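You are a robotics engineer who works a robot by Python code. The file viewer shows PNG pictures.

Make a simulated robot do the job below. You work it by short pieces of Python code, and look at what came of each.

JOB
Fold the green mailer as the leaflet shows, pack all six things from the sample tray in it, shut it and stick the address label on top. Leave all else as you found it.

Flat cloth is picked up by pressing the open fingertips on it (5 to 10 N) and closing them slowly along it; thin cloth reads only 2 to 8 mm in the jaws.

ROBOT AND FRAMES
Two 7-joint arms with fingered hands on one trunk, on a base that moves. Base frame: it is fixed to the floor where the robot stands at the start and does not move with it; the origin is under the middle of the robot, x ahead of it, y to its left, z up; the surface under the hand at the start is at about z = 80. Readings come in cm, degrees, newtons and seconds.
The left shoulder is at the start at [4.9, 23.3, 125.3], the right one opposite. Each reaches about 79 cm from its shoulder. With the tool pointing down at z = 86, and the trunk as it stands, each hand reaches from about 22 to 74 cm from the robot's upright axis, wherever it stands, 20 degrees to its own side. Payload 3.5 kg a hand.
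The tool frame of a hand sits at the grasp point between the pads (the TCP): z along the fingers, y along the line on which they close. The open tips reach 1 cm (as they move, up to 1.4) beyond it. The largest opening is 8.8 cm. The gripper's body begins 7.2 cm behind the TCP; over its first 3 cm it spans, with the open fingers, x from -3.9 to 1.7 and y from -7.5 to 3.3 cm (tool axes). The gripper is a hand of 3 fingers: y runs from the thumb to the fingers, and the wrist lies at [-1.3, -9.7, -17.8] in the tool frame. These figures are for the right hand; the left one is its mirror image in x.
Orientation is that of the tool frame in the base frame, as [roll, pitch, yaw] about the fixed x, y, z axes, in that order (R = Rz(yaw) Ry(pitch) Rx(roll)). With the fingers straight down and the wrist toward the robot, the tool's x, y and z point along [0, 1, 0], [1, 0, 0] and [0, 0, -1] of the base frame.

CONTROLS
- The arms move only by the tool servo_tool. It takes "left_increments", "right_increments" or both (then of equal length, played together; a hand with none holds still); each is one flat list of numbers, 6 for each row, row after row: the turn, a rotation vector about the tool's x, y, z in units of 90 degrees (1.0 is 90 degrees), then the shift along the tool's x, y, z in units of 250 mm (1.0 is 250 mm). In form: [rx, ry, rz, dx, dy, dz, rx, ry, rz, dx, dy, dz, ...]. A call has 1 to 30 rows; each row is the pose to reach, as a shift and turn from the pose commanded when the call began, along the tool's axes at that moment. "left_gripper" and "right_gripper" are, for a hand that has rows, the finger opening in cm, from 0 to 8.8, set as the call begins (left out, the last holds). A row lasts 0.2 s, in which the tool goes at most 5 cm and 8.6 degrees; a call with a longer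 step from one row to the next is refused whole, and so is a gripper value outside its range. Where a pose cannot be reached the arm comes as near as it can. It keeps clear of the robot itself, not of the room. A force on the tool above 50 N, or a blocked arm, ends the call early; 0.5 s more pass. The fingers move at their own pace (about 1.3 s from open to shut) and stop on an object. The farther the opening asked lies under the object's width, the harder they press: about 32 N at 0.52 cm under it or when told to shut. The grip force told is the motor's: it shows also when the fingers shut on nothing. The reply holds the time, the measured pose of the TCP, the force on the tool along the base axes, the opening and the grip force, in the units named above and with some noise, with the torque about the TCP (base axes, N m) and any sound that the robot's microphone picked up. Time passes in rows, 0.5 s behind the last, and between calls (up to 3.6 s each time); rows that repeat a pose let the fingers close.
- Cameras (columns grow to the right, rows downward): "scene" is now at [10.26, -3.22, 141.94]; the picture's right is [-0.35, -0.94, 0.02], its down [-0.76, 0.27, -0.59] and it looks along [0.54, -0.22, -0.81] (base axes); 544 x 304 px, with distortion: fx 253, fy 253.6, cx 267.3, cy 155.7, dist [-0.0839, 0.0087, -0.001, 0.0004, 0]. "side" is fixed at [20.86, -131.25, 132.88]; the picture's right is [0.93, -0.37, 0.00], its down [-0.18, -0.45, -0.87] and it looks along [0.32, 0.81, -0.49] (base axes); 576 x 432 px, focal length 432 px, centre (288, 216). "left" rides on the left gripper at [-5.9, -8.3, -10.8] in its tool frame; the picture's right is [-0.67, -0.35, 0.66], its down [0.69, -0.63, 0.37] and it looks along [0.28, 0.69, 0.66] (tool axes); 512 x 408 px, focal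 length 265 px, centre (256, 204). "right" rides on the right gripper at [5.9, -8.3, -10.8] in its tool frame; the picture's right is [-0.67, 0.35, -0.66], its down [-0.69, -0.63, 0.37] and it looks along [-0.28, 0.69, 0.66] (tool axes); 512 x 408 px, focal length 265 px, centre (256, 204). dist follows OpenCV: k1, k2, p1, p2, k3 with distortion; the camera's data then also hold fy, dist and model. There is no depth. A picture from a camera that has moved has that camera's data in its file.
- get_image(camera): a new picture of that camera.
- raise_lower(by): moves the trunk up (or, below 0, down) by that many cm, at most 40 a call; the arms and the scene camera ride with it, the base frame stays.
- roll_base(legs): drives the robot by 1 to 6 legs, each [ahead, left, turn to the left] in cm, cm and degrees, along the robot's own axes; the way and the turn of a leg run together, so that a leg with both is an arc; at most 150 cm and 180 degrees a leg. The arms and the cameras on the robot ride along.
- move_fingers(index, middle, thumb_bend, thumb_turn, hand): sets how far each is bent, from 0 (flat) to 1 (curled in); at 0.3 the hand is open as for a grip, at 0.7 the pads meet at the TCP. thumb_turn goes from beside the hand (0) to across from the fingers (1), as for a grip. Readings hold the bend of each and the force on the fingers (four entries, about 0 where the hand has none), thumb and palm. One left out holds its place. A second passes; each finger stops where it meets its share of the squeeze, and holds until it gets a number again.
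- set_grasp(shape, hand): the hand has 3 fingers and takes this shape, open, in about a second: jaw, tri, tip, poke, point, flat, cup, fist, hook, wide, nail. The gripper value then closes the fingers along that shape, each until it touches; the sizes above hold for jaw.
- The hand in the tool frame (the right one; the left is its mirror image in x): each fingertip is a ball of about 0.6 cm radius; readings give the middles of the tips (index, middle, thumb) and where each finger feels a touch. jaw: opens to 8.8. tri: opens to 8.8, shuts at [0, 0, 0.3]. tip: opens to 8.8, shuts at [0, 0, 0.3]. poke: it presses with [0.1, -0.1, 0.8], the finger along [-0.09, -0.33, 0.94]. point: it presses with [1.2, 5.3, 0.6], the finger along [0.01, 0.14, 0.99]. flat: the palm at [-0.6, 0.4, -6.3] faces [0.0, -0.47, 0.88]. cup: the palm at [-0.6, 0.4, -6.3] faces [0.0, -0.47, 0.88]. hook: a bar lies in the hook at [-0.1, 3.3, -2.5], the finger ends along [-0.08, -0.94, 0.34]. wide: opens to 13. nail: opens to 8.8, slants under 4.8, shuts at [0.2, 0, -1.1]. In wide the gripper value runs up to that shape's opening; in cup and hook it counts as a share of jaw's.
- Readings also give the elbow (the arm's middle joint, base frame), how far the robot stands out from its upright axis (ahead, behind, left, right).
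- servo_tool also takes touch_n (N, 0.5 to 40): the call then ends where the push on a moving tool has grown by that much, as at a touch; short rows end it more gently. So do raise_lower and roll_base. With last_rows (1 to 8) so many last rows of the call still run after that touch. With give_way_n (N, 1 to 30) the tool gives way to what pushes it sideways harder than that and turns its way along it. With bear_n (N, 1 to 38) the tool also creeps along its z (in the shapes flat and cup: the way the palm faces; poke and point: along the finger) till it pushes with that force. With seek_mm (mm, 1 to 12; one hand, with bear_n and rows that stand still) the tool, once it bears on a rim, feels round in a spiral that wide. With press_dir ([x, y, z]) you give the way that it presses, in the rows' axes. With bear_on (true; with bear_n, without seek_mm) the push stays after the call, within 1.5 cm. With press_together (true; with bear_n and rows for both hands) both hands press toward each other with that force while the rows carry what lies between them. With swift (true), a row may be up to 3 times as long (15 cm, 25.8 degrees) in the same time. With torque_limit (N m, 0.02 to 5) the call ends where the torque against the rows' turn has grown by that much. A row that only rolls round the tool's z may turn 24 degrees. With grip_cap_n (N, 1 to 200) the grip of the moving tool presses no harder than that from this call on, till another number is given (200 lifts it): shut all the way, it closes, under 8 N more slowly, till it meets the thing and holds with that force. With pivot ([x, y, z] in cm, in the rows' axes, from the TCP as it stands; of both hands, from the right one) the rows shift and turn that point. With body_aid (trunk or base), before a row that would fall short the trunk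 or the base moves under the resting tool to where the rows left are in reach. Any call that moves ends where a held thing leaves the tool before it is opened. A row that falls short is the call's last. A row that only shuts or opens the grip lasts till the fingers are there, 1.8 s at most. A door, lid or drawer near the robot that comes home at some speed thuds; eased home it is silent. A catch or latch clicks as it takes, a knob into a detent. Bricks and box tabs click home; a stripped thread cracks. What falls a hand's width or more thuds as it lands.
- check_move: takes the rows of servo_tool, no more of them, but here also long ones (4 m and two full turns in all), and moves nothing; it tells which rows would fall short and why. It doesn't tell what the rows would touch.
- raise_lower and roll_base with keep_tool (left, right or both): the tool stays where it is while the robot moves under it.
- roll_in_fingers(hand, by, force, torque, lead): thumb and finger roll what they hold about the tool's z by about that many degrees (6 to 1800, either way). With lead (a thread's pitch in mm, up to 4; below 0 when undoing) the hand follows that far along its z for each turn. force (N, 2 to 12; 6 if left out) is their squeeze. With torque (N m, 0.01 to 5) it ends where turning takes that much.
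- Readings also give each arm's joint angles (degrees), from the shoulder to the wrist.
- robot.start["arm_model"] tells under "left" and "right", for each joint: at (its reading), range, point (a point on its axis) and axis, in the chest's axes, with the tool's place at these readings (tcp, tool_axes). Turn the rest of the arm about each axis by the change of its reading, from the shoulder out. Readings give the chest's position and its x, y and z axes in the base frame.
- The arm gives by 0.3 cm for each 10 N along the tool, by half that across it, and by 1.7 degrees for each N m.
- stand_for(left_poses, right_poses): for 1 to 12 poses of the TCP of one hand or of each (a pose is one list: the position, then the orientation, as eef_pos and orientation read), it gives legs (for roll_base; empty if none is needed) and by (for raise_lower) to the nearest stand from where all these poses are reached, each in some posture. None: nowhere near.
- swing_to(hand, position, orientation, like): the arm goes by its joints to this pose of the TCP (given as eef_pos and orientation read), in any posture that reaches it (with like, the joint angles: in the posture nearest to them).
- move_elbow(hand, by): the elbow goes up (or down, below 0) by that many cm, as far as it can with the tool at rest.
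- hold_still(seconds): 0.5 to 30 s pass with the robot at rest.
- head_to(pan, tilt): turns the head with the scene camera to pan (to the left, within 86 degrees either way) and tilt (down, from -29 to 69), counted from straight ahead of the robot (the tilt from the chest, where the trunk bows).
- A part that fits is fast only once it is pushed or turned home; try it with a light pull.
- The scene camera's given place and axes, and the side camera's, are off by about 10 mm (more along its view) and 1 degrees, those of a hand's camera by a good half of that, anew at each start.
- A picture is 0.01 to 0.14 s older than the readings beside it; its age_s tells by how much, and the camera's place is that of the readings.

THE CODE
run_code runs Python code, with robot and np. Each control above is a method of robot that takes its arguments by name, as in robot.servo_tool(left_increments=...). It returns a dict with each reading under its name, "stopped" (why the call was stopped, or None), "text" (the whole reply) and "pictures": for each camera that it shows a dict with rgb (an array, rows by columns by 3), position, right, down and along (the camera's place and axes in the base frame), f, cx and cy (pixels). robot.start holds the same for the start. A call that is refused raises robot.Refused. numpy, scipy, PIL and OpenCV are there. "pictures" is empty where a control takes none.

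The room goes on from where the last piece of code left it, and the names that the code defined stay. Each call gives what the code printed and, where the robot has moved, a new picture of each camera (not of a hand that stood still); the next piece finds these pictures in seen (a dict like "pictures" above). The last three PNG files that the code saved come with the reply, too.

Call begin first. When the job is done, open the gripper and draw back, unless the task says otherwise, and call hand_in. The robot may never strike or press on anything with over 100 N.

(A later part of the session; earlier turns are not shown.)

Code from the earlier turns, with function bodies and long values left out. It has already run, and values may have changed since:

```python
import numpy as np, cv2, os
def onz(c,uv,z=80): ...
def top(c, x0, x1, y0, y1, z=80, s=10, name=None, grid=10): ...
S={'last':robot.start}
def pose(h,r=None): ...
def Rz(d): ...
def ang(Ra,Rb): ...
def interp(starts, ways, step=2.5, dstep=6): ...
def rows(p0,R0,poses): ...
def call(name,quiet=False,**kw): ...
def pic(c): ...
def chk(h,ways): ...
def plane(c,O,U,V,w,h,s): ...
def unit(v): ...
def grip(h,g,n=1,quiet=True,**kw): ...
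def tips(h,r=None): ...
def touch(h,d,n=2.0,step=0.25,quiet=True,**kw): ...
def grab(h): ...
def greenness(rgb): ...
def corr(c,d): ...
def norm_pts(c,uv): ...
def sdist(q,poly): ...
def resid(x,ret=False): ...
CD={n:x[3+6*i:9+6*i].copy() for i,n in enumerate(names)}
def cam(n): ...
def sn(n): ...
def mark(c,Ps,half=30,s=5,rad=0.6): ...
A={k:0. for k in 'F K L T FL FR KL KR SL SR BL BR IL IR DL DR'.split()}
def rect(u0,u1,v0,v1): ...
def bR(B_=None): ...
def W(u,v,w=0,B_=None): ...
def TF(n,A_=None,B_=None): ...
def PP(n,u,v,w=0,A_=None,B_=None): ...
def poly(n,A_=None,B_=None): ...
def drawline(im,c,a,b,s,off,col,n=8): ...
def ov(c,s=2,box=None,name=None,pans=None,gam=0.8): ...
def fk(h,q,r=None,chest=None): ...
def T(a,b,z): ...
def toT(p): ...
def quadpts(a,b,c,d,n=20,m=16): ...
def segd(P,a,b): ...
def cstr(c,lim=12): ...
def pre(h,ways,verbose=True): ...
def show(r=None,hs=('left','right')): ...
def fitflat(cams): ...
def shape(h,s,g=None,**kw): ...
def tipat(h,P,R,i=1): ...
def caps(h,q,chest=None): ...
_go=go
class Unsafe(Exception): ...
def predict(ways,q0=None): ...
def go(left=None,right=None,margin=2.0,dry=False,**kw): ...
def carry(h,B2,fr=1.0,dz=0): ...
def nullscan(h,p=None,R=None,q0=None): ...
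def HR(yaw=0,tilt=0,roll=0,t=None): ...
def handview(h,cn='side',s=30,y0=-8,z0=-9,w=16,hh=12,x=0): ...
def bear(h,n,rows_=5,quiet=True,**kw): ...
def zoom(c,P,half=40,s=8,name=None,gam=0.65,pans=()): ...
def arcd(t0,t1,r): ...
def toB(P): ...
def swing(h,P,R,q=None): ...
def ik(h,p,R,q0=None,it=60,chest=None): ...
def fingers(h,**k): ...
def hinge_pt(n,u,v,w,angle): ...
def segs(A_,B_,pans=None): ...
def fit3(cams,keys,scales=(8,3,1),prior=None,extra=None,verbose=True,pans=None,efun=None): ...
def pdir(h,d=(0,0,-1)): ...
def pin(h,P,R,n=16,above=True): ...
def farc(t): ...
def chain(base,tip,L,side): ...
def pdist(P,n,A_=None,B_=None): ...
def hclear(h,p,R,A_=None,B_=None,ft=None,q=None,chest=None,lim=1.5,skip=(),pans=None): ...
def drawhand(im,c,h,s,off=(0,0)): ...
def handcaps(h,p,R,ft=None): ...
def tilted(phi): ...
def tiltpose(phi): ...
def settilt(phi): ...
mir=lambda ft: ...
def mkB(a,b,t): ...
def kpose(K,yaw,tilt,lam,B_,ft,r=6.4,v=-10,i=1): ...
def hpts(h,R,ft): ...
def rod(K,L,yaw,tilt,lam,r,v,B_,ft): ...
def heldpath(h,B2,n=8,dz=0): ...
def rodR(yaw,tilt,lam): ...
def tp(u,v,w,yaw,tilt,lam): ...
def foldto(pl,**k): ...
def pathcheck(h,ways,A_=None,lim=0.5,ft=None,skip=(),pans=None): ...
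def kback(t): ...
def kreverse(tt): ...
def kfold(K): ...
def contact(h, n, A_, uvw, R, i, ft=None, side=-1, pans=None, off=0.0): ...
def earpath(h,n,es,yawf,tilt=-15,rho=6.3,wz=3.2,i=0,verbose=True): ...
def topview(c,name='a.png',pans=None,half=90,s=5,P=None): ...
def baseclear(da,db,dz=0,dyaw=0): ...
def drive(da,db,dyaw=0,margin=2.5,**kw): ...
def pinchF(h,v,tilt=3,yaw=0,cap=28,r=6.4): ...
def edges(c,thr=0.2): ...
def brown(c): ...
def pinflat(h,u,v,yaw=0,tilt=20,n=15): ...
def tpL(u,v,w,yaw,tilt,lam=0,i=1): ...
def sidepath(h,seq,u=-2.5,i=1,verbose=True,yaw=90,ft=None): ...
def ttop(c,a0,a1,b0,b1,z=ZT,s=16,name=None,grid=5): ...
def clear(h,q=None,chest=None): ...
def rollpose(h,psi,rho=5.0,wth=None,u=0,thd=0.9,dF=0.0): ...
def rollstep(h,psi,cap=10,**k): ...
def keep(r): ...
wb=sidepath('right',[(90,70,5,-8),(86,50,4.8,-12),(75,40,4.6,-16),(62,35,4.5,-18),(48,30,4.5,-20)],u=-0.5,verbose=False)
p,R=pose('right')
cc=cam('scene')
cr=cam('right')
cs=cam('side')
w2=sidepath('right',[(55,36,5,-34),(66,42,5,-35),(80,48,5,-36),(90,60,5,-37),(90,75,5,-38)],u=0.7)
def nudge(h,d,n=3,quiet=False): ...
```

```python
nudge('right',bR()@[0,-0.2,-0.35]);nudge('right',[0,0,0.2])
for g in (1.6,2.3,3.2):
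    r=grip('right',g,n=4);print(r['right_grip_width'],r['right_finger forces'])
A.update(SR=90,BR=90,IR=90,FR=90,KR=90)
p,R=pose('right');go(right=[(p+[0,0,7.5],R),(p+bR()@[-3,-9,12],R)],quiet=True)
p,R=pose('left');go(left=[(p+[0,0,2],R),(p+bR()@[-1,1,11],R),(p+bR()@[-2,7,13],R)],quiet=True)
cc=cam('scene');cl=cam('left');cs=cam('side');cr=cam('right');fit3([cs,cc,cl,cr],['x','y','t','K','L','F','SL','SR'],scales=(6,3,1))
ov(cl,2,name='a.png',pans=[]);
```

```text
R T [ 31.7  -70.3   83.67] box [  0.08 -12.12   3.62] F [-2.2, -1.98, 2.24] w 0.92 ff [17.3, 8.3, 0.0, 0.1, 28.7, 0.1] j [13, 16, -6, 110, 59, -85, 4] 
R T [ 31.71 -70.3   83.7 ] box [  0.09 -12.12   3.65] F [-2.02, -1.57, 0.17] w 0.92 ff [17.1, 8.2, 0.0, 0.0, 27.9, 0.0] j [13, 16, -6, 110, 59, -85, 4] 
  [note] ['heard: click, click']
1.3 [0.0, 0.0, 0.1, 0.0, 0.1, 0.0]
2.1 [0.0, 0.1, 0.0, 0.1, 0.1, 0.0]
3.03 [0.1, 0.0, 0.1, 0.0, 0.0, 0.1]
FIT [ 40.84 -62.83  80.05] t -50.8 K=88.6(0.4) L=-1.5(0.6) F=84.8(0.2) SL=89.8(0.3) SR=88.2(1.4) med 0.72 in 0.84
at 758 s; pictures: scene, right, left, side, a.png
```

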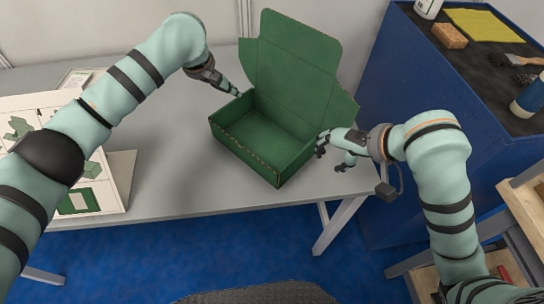

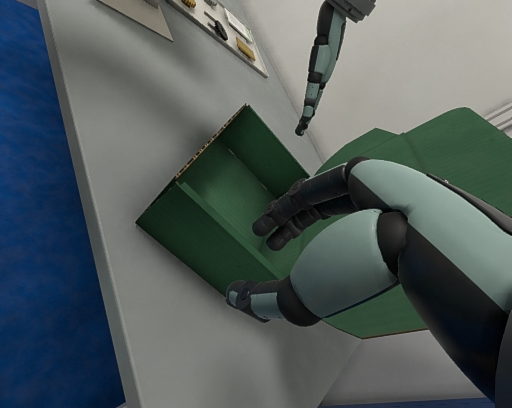

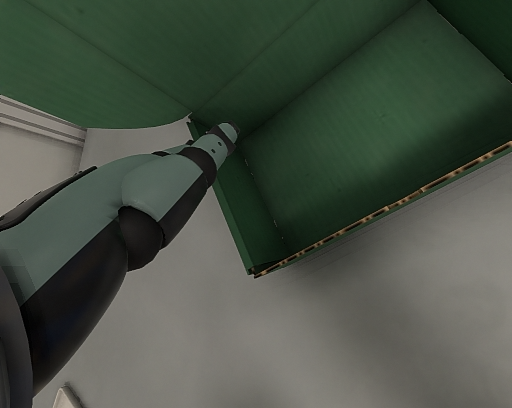

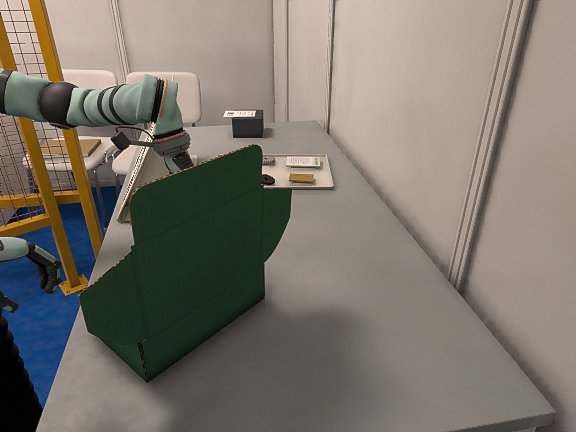

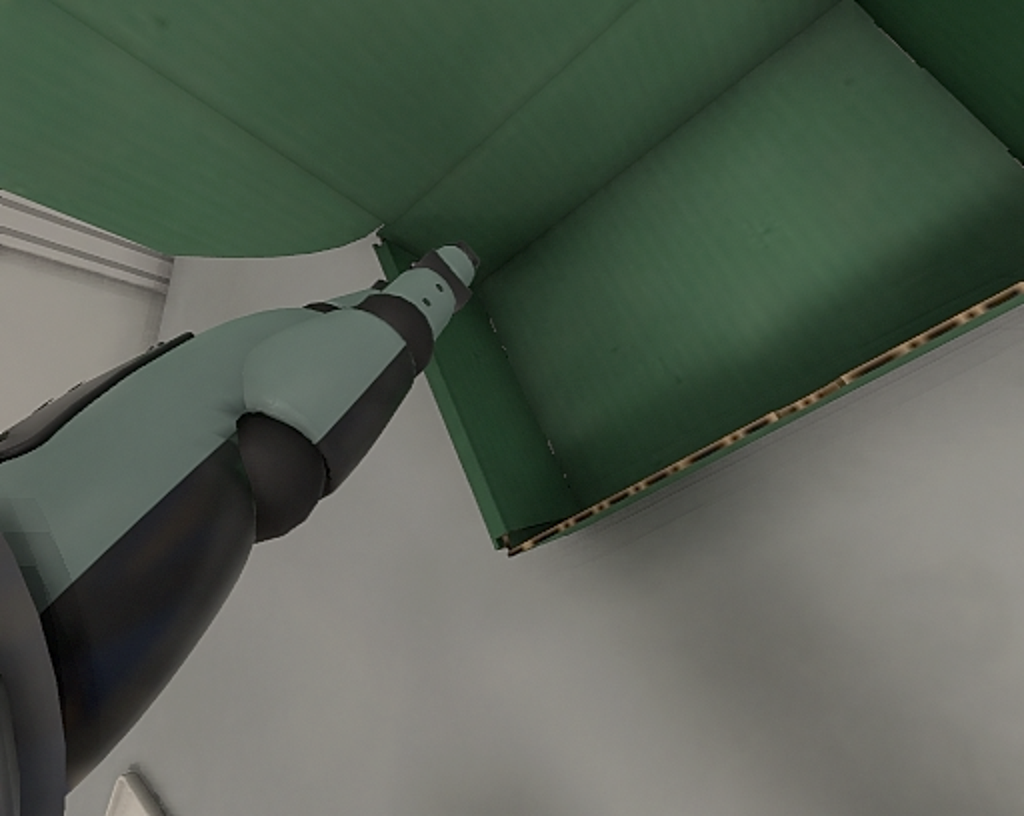

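```python
show()
import inspect
for n in ['scene','side','left','right']:
    c=cam(n)
from PIL import Image
cs=cam('scene'); cd=cam('side')
Image.fromarray(cs['rgb']).resize((1088,608),Image.LANCZOS).save('a.png')
Image.fromarray(cd['rgb']).resize((1152,864),Image.LANCZOS).save('b.png')
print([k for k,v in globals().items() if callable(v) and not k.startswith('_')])
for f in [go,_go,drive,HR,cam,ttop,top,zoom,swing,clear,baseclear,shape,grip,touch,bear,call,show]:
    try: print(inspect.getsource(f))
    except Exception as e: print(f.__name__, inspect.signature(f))
```

```text
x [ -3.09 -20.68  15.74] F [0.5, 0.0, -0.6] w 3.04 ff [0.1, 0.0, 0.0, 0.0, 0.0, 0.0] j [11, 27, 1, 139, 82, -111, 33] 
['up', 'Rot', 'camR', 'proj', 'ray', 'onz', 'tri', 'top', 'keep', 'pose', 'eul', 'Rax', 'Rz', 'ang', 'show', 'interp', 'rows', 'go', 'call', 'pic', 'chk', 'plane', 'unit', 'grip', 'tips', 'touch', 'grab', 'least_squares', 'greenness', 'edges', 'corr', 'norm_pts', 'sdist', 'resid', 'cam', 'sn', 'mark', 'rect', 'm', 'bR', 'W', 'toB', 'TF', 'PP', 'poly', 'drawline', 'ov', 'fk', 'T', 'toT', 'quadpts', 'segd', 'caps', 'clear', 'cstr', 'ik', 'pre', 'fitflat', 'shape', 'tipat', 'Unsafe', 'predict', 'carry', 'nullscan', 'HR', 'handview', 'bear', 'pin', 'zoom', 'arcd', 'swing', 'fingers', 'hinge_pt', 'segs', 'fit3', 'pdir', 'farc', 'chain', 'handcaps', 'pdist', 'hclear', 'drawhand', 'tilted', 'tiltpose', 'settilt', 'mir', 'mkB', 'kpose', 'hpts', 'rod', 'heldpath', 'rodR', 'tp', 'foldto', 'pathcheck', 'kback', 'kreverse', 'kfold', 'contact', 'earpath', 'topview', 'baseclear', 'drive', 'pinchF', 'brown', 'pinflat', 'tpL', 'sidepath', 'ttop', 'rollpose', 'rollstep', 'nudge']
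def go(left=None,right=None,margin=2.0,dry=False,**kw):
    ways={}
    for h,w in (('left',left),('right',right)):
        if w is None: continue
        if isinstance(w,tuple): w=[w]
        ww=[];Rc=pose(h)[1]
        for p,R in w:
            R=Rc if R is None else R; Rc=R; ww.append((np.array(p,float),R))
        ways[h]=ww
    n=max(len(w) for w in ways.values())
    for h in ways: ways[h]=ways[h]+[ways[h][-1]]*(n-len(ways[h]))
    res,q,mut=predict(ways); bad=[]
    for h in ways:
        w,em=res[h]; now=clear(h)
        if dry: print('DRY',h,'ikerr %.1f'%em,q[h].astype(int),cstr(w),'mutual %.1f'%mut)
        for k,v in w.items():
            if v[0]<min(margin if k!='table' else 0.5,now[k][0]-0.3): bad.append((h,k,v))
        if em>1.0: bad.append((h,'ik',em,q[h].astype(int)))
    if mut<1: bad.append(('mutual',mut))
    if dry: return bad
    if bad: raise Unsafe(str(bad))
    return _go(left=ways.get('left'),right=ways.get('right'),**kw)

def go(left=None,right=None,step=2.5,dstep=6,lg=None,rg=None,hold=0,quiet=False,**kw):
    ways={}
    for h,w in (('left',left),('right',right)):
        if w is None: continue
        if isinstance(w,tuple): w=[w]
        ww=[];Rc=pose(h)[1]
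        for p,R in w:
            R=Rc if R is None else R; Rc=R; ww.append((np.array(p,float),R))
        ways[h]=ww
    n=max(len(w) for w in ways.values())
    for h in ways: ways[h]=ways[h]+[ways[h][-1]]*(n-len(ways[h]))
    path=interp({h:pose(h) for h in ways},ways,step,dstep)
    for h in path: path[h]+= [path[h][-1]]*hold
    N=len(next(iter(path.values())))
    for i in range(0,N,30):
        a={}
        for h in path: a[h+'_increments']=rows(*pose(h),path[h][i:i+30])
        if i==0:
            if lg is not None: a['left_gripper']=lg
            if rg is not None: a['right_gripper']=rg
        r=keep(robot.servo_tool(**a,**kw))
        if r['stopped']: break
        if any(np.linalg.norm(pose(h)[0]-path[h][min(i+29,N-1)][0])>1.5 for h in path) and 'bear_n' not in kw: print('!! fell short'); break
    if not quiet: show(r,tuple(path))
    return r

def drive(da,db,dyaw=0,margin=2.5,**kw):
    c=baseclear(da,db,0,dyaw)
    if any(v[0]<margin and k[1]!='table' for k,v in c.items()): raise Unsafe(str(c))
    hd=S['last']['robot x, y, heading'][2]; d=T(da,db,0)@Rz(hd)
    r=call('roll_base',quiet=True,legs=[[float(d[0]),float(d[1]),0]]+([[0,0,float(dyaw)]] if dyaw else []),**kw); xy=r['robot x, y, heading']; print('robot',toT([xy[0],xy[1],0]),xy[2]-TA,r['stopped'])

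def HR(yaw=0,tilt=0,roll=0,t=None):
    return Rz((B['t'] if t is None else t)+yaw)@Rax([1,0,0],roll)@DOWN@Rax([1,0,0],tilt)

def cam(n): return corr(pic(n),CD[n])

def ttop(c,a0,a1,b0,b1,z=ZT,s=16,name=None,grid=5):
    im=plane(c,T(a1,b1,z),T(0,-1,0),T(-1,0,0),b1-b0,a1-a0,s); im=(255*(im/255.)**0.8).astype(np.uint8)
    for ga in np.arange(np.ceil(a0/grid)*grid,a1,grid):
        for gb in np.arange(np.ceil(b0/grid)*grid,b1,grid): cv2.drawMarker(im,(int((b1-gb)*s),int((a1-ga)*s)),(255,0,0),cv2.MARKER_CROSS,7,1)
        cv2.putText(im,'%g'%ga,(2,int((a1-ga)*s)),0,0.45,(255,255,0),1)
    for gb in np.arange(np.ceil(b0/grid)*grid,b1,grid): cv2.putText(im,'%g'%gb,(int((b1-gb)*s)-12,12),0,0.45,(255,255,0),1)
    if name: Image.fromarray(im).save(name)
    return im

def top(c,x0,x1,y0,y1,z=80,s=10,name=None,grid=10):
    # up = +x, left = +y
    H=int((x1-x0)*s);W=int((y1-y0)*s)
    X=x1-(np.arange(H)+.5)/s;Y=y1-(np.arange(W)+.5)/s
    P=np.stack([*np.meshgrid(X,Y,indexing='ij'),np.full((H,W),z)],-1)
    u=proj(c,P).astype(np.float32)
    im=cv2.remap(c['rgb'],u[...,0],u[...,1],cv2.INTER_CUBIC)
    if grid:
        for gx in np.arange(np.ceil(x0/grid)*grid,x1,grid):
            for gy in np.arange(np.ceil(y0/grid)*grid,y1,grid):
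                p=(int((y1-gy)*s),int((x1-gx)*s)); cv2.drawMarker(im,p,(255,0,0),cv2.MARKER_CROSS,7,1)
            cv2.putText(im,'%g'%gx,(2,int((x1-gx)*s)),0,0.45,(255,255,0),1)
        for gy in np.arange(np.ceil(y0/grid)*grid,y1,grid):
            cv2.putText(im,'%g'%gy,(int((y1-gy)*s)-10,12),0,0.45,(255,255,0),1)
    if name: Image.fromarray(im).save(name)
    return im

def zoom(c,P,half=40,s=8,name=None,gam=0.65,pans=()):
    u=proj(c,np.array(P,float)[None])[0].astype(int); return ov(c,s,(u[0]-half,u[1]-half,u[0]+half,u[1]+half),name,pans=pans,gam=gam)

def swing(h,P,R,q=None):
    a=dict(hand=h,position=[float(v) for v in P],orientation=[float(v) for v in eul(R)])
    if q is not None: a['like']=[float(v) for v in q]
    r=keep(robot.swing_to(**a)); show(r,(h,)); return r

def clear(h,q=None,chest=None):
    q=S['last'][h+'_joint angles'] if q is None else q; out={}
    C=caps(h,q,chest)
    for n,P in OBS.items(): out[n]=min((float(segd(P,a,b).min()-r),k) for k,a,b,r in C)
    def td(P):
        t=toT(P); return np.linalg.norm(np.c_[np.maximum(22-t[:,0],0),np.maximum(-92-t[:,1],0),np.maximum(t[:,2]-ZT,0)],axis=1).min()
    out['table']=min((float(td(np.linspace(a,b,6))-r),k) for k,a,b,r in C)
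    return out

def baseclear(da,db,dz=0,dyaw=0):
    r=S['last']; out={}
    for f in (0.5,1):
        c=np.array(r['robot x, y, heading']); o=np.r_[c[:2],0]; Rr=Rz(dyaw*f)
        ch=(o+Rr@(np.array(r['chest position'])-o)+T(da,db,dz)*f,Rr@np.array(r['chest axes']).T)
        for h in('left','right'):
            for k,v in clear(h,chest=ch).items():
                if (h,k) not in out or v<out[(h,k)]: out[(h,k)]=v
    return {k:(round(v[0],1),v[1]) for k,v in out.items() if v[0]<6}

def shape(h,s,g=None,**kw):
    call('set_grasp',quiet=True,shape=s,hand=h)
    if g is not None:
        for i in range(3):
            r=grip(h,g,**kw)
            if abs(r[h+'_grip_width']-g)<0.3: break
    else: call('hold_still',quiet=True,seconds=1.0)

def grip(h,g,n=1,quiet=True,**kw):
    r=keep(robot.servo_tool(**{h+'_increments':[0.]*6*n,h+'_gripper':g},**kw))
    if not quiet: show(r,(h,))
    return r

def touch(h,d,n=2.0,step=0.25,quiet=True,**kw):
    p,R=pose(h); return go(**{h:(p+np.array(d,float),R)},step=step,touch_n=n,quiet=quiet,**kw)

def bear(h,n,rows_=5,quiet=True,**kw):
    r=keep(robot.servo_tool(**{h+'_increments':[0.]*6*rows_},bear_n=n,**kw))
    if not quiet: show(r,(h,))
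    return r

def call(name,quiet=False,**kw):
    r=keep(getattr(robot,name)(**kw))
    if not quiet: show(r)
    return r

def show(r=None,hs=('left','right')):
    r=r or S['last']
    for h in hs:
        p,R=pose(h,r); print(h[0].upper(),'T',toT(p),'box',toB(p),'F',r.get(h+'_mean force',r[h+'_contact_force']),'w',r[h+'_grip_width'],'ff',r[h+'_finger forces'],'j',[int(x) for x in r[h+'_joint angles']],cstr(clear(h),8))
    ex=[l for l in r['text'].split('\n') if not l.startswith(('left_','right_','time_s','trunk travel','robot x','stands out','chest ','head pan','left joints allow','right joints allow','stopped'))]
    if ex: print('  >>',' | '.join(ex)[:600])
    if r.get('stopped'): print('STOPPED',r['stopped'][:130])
at 758 s; pictures: a.png, b.png
```

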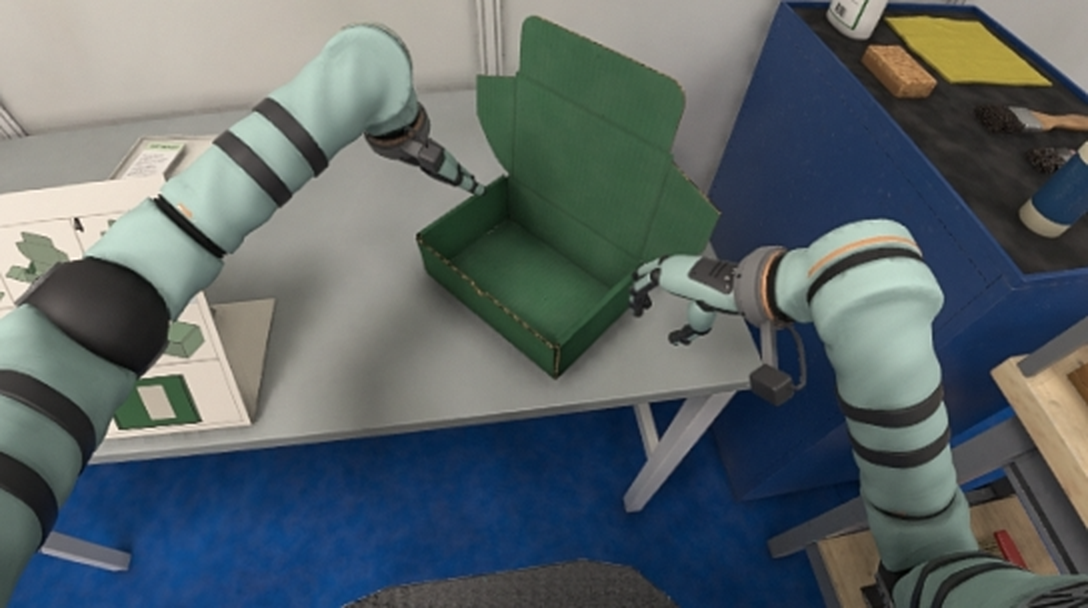

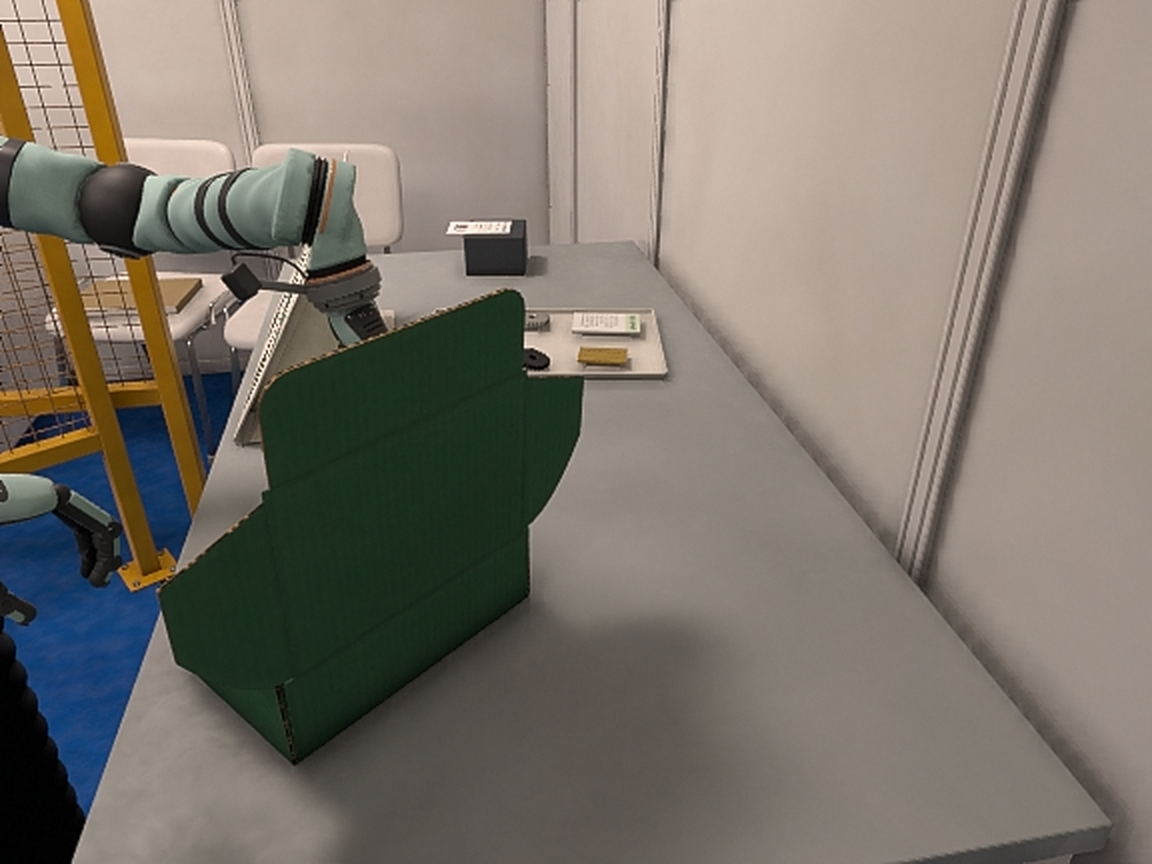

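```python
print(CD)
print(robot.start['text'][:700])
c0=corr(robot.start['pictures']['scene'],CD['scene'])
Image.fromarray(c0['rgb']).resize((1088,608),Image.LANCZOS).save('a.png')
cl=corr(robot.start['pictures']['left'],CD['left'])
Image.fromarray(cl['rgb']).resize((1024,816),Image.LANCZOS).save('b.png')
```

```text
{'left': array([ 0.04,  0.02,  0.23, -0.01, -0.32, -0.1 ]), 'right': array([-0.4 ,  0.11,  0.61, -0.5 , -0.25, -0.25]), 'scene': array([ 0.01, -0.52, -0.  ,  0.79, -0.21, -0.39]), 'side': array([ 0.14, -0.58, -0.26,  0.68, -0.32,  1.12])}
time_s: 0.0
left_eef_pos: [46.66, -3.74, 109.81]
left_orientation: [-179.9, -0.1, 90.0]
left_contact_force: [-0.2, -0.8, -0.7]
left_moment: [0.0, 0.02, -0.01]
left_grip_width: 8.74
left_finger_force: 0.0
left_shape: jaw
left_bend: [0.3, 0.3, 0.3, 0.97]
left_finger forces: [0.0, 0.0, 0.0, 0.0, 0.0, 0.0]
left_fingertips: [[-0.45, 4.89, 0.2], [0.89, 4.9, 0.29], [0.06, -5.03, 0.04]]
left_joint angles: [104.6, 32.3, -83.7, 103.3, 95.2, -98.1, 126.9]
left_elbow: [34.0, 25.65, 132.51]
right_eef_pos: [30.6, -38.89, 104.9]
right_orientation: [-179.9, 0.0, 89.9]
right_contact_force: [-0.4, -0.8, 0.8]
right_moment: [0.02, 0.01, 0.01]
right_grip_width: 8.71
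right_finger_force: 0.1
right_shape: jaw
right
at 758 s; pictures: a.png, b.png
```

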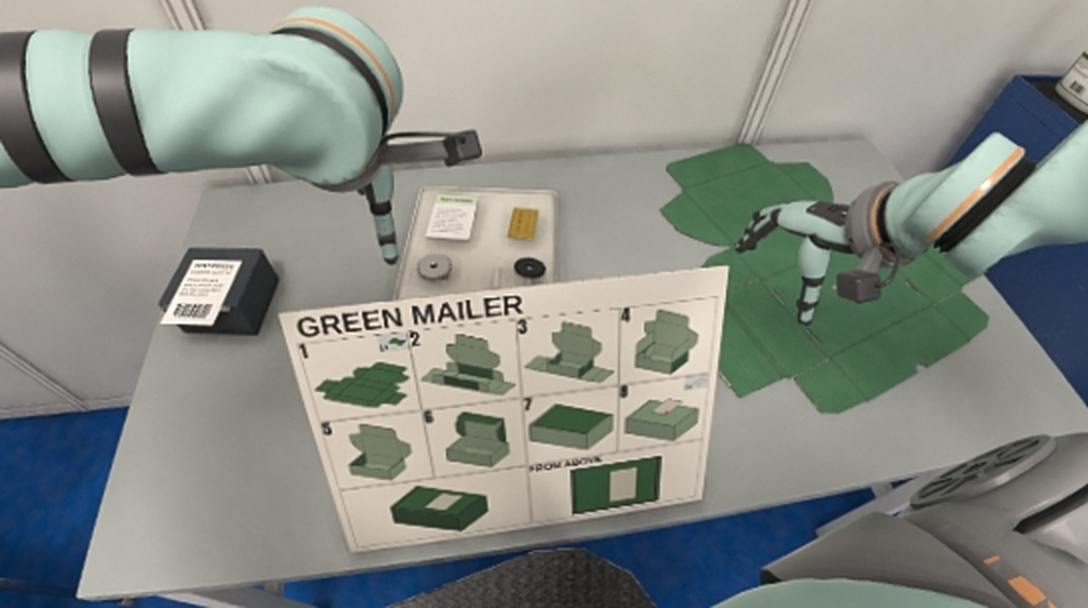

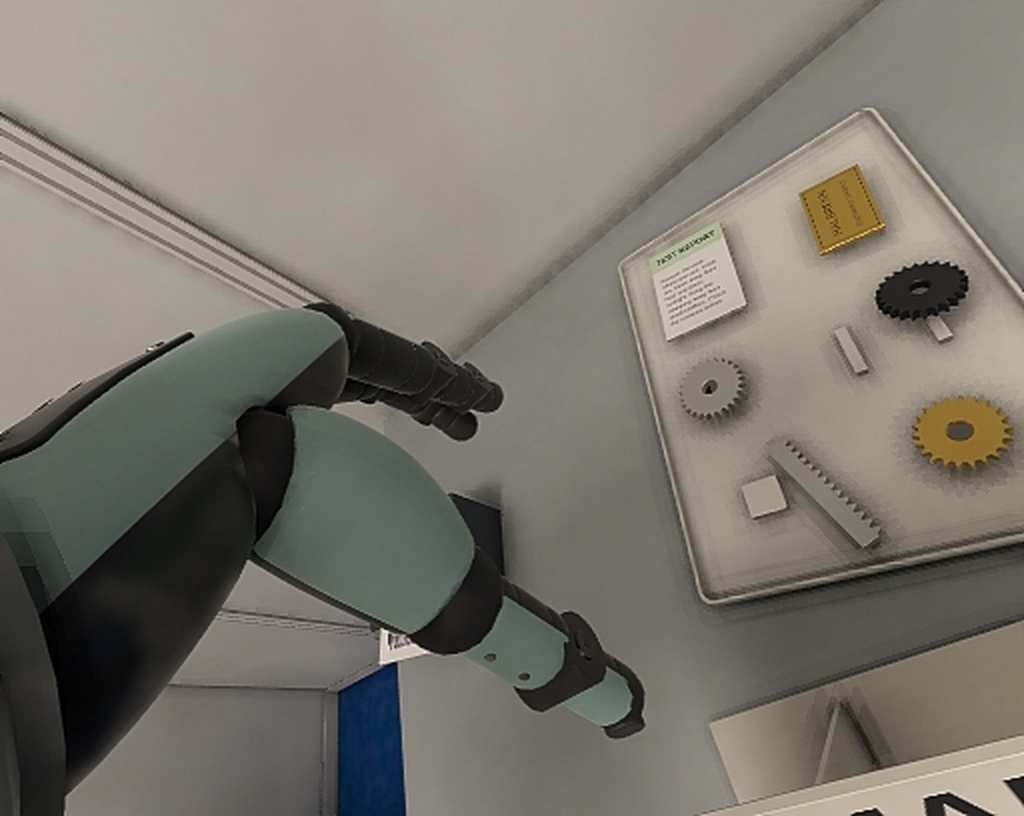

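```python
cd0=corr(robot.start['pictures']['side'],CD['side'])
ims=[ttop(c,42,86,-20,16,z=81.8,s=18,grid=4) for c in (cl,c0,cd0)]
Image.fromarray(np.hstack(ims)).save('a.png')
ov(cd0,7,(170,95,350,200),'b.png',pans=())
```

```text
at 758 s; pictures: a.png, b.png
```

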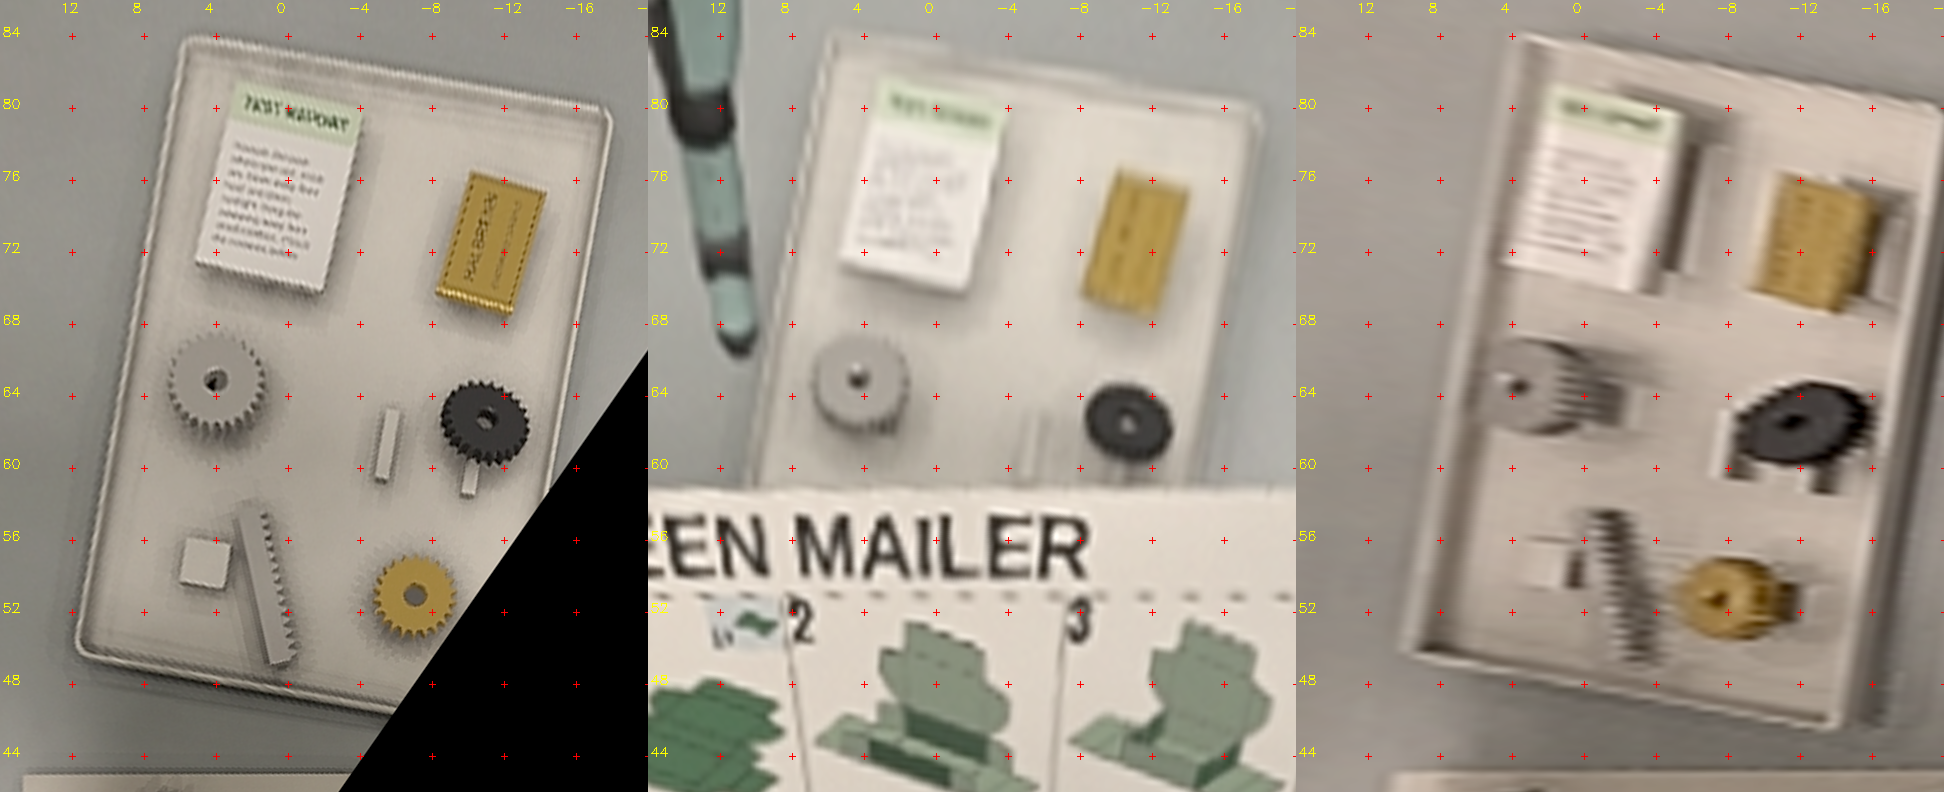

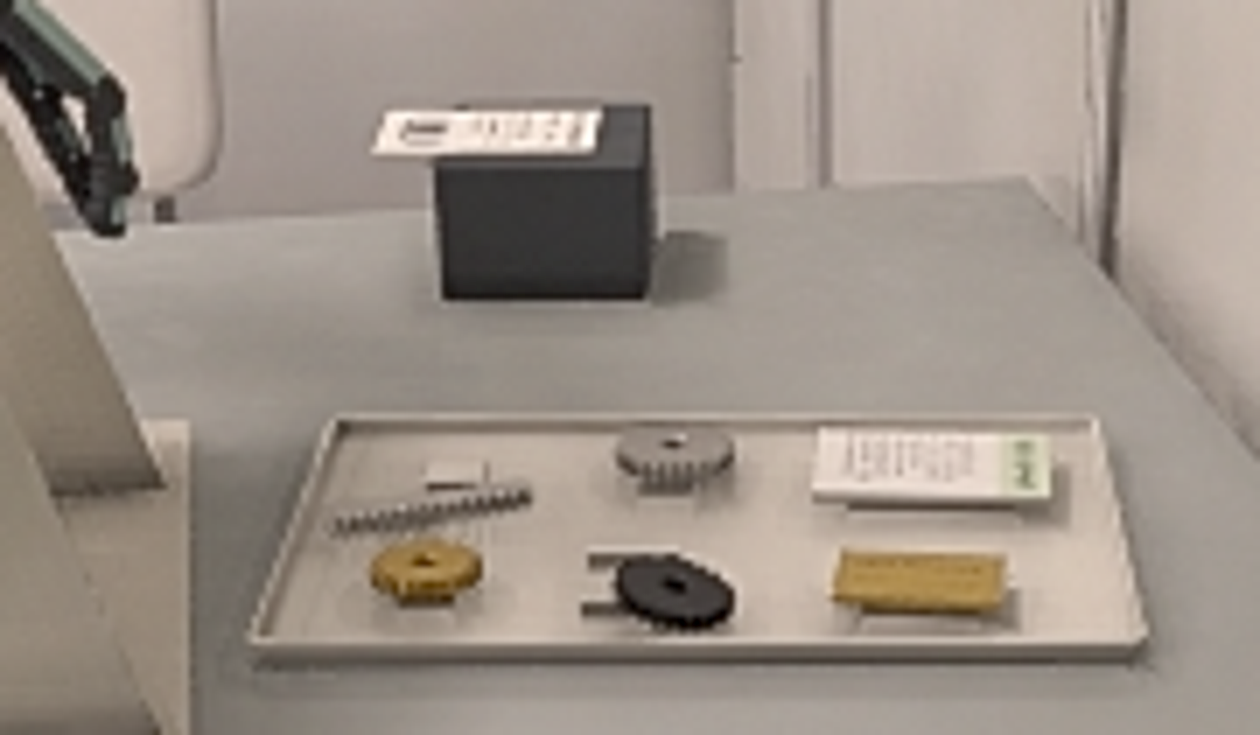

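```python
Image.fromarray((255*(cd0['rgb']/255.)**0.7).astype(np.uint8)).resize((1152,864),Image.LANCZOS).save('a.png')
call('head_to',quiet=True,pan=0,tilt=69); c1=cam('scene')
call('head_to',quiet=True,pan=75,tilt=69); c2=cam('scene')
call('head_to',quiet=True,pan=-75,tilt=69); c3=cam('scene')
im=np.vstack([c['rgb'] for c in (c1,c2,c3)]); Image.fromarray((255*(im/255.)**0.7).astype(np.uint8)).resize((816,1368),Image.LANCZOS).save('b.png')
cr=cam('right');cl2=cam('left')
Image.fromarray(np.hstack([cl2['rgb'],cr['rgb']])).save('c.png')
```

```text
at 764 s; pictures: scene, side, a.png, b.png, c.png
```

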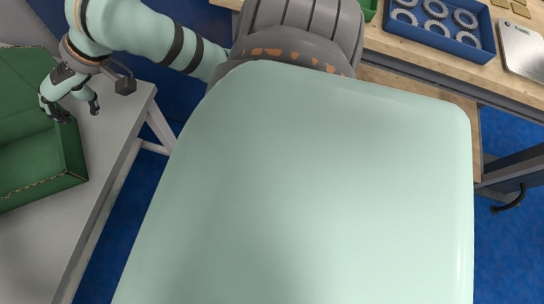

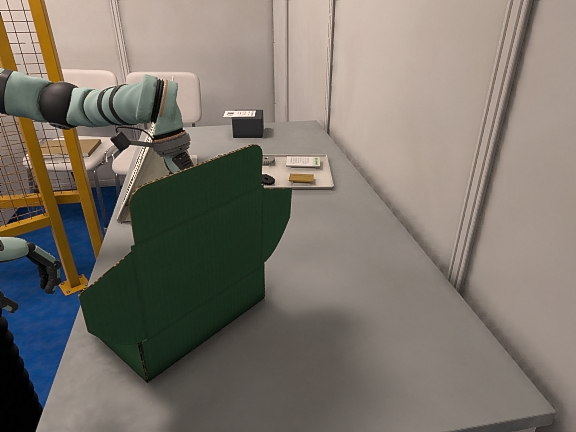

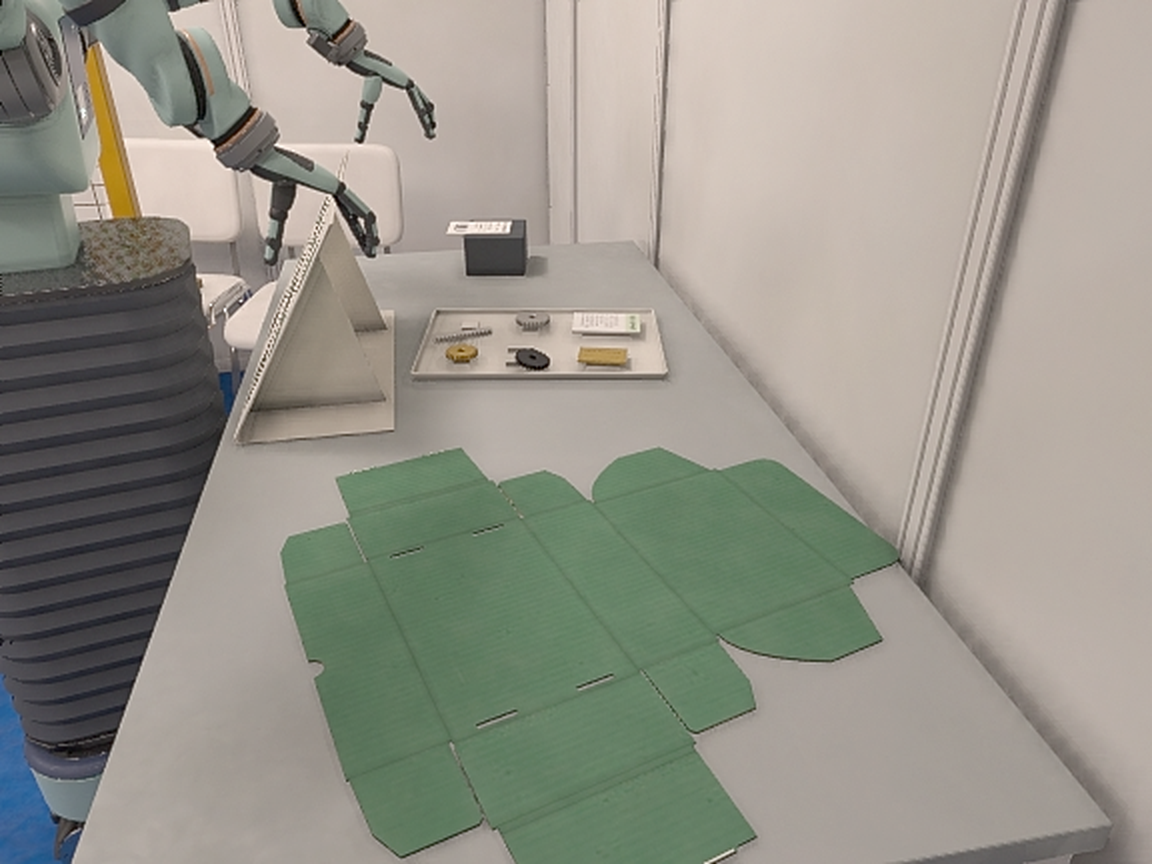

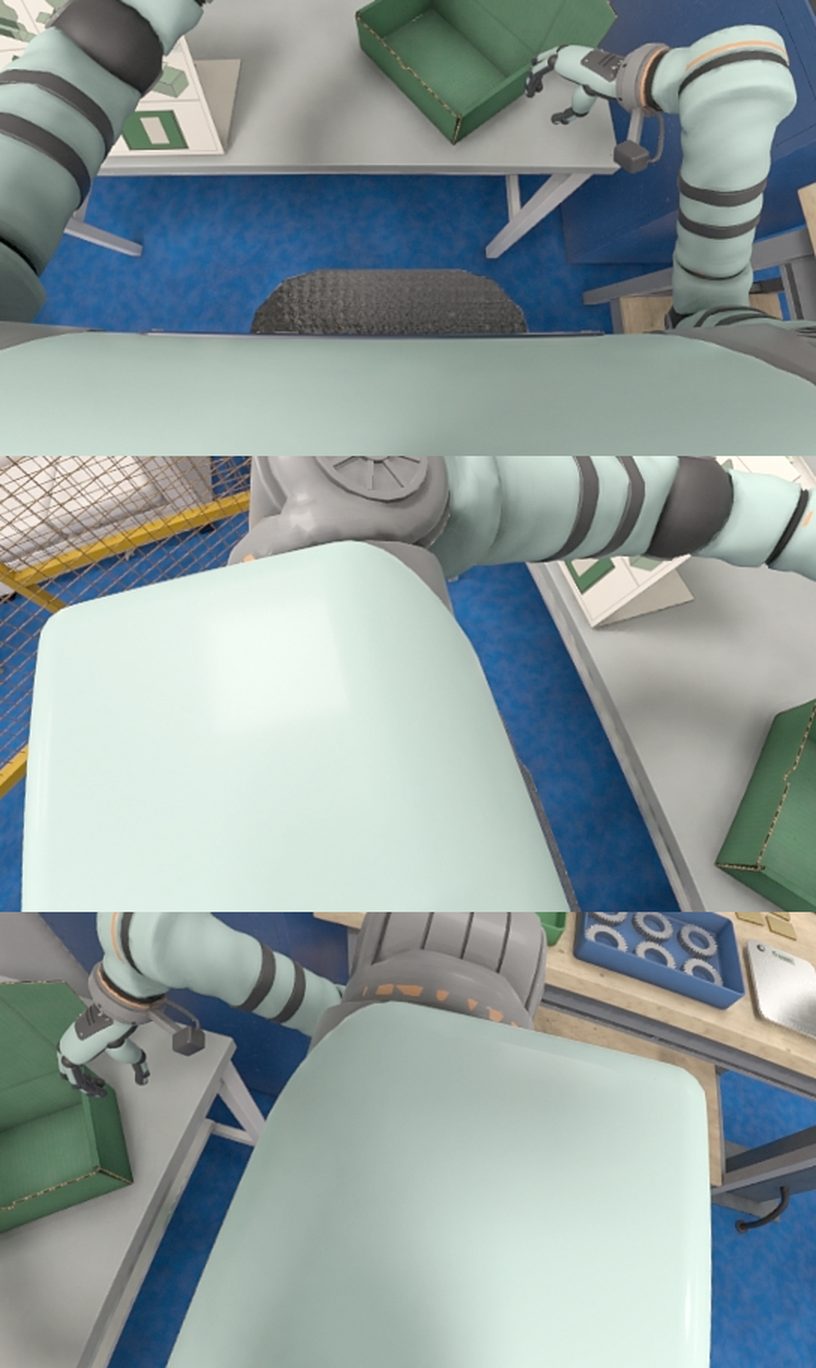

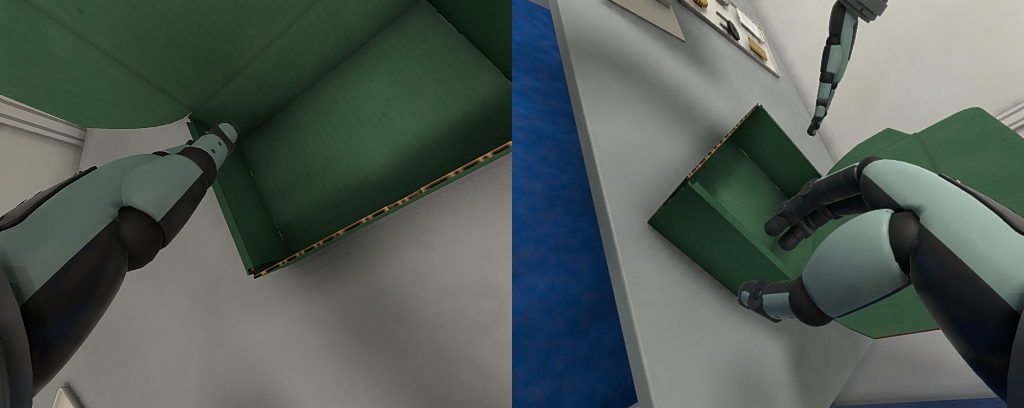

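```python
call('head_to',quiet=True,pan=0,tilt=50)
# column top height: front edge seen by both start cameras
for z in (90,92,94,96,98):
    print(z,'scene0 front',onz(c0,(285,277),z),'side right-front',onz(cd0,(95,125),z),onz(cd0,(60,145),z),onz(cd0,(0,152),z),'far',onz(cd0,(85,110),z),onz(cd0,(45,110),z))
xy=S['last']['robot x, y, heading']
for z in (88,90,92,94):
    print(z,[((onz(c1,np.array(u)/1.5,z)-[xy[0],xy[1],0])@Rz(xy[2]))[:2].round(1).tolist() for u in [(252,330),(258,305),(283,280),(320,270),(390,269),(462,271),(490,279),(520,305),(526,330)]])
```

```text
90 scene0 front [ 16.8  -11.77  90.  ] side right-front [15.98 18.04 90.  ] [ 6.44  1.97 90.  ] [-8.43  2.1  90.  ] far [13.03 38.01 90.  ] [-0.13 43.35 90.  ]
92 scene0 front [ 16.53 -11.47  92.  ] side right-front [16.26 11.07 92.  ] [ 7.16 -4.24 92.  ] [-7.   -4.12 92.  ] far [13.45 30.1  92.  ] [ 0.91 35.2  92.  ]
94 scene0 front [ 16.27 -11.17  94.  ] side right-front [16.54  4.1  94.  ] [  7.89 -10.46  94.  ] [ -5.58 -10.34  94.  ] far [13.87 22.19 94.  ] [ 1.94 27.04 94.  ]
96 scene0 front [ 16.01 -10.87  96.  ] side right-front [16.82 -2.87 96.  ] [  8.62 -16.67  96.  ] [ -4.16 -16.56  96.  ] far [14.28 14.29 96.  ] [ 2.98 18.88 96.  ]
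98 scene0 front [ 15.75 -10.57  98.  ] side right-front [17.09 -9.84 98.  ] [  9.34 -22.89  98.  ] [ -2.73 -22.78  98.  ] far [14.7   6.38 98.  ] [ 4.01 10.72 98.  ]
88 [[11.3, 17.1], [14.3, 16.6], [17.5, 13.6], [18.8, 9.0], [18.9, 0.1], [18.7, -9.1], [17.6, -12.6], [14.3, -16.2], [11.2, -16.7]]
90 [[11.2, 16.3], [14.2, 15.8], [17.2, 13.0], [18.5, 8.6], [18.6, 0.0], [18.3, -8.7], [17.3, -12.1], [14.1, -15.6], [11.2, -16.1]]
92 [[11.2, 15.6], [14.0, 15.1], [16.9, 12.4], [18.1, 8.1], [18.2, -0.0], [18.0, -8.4], [17.0, -11.6], [14.0, -14.9], [11.2, -15.4]]
94 [[11.2, 14.8], [13.8, 14.4], [16.6, 11.8], [17.7, 7.7], [17.9, -0.0], [17.6, -8.0], [16.7, -11.1], [13.8, -14.3], [11.1, -14.7]]
at 766 s; pictures: scene, side
```

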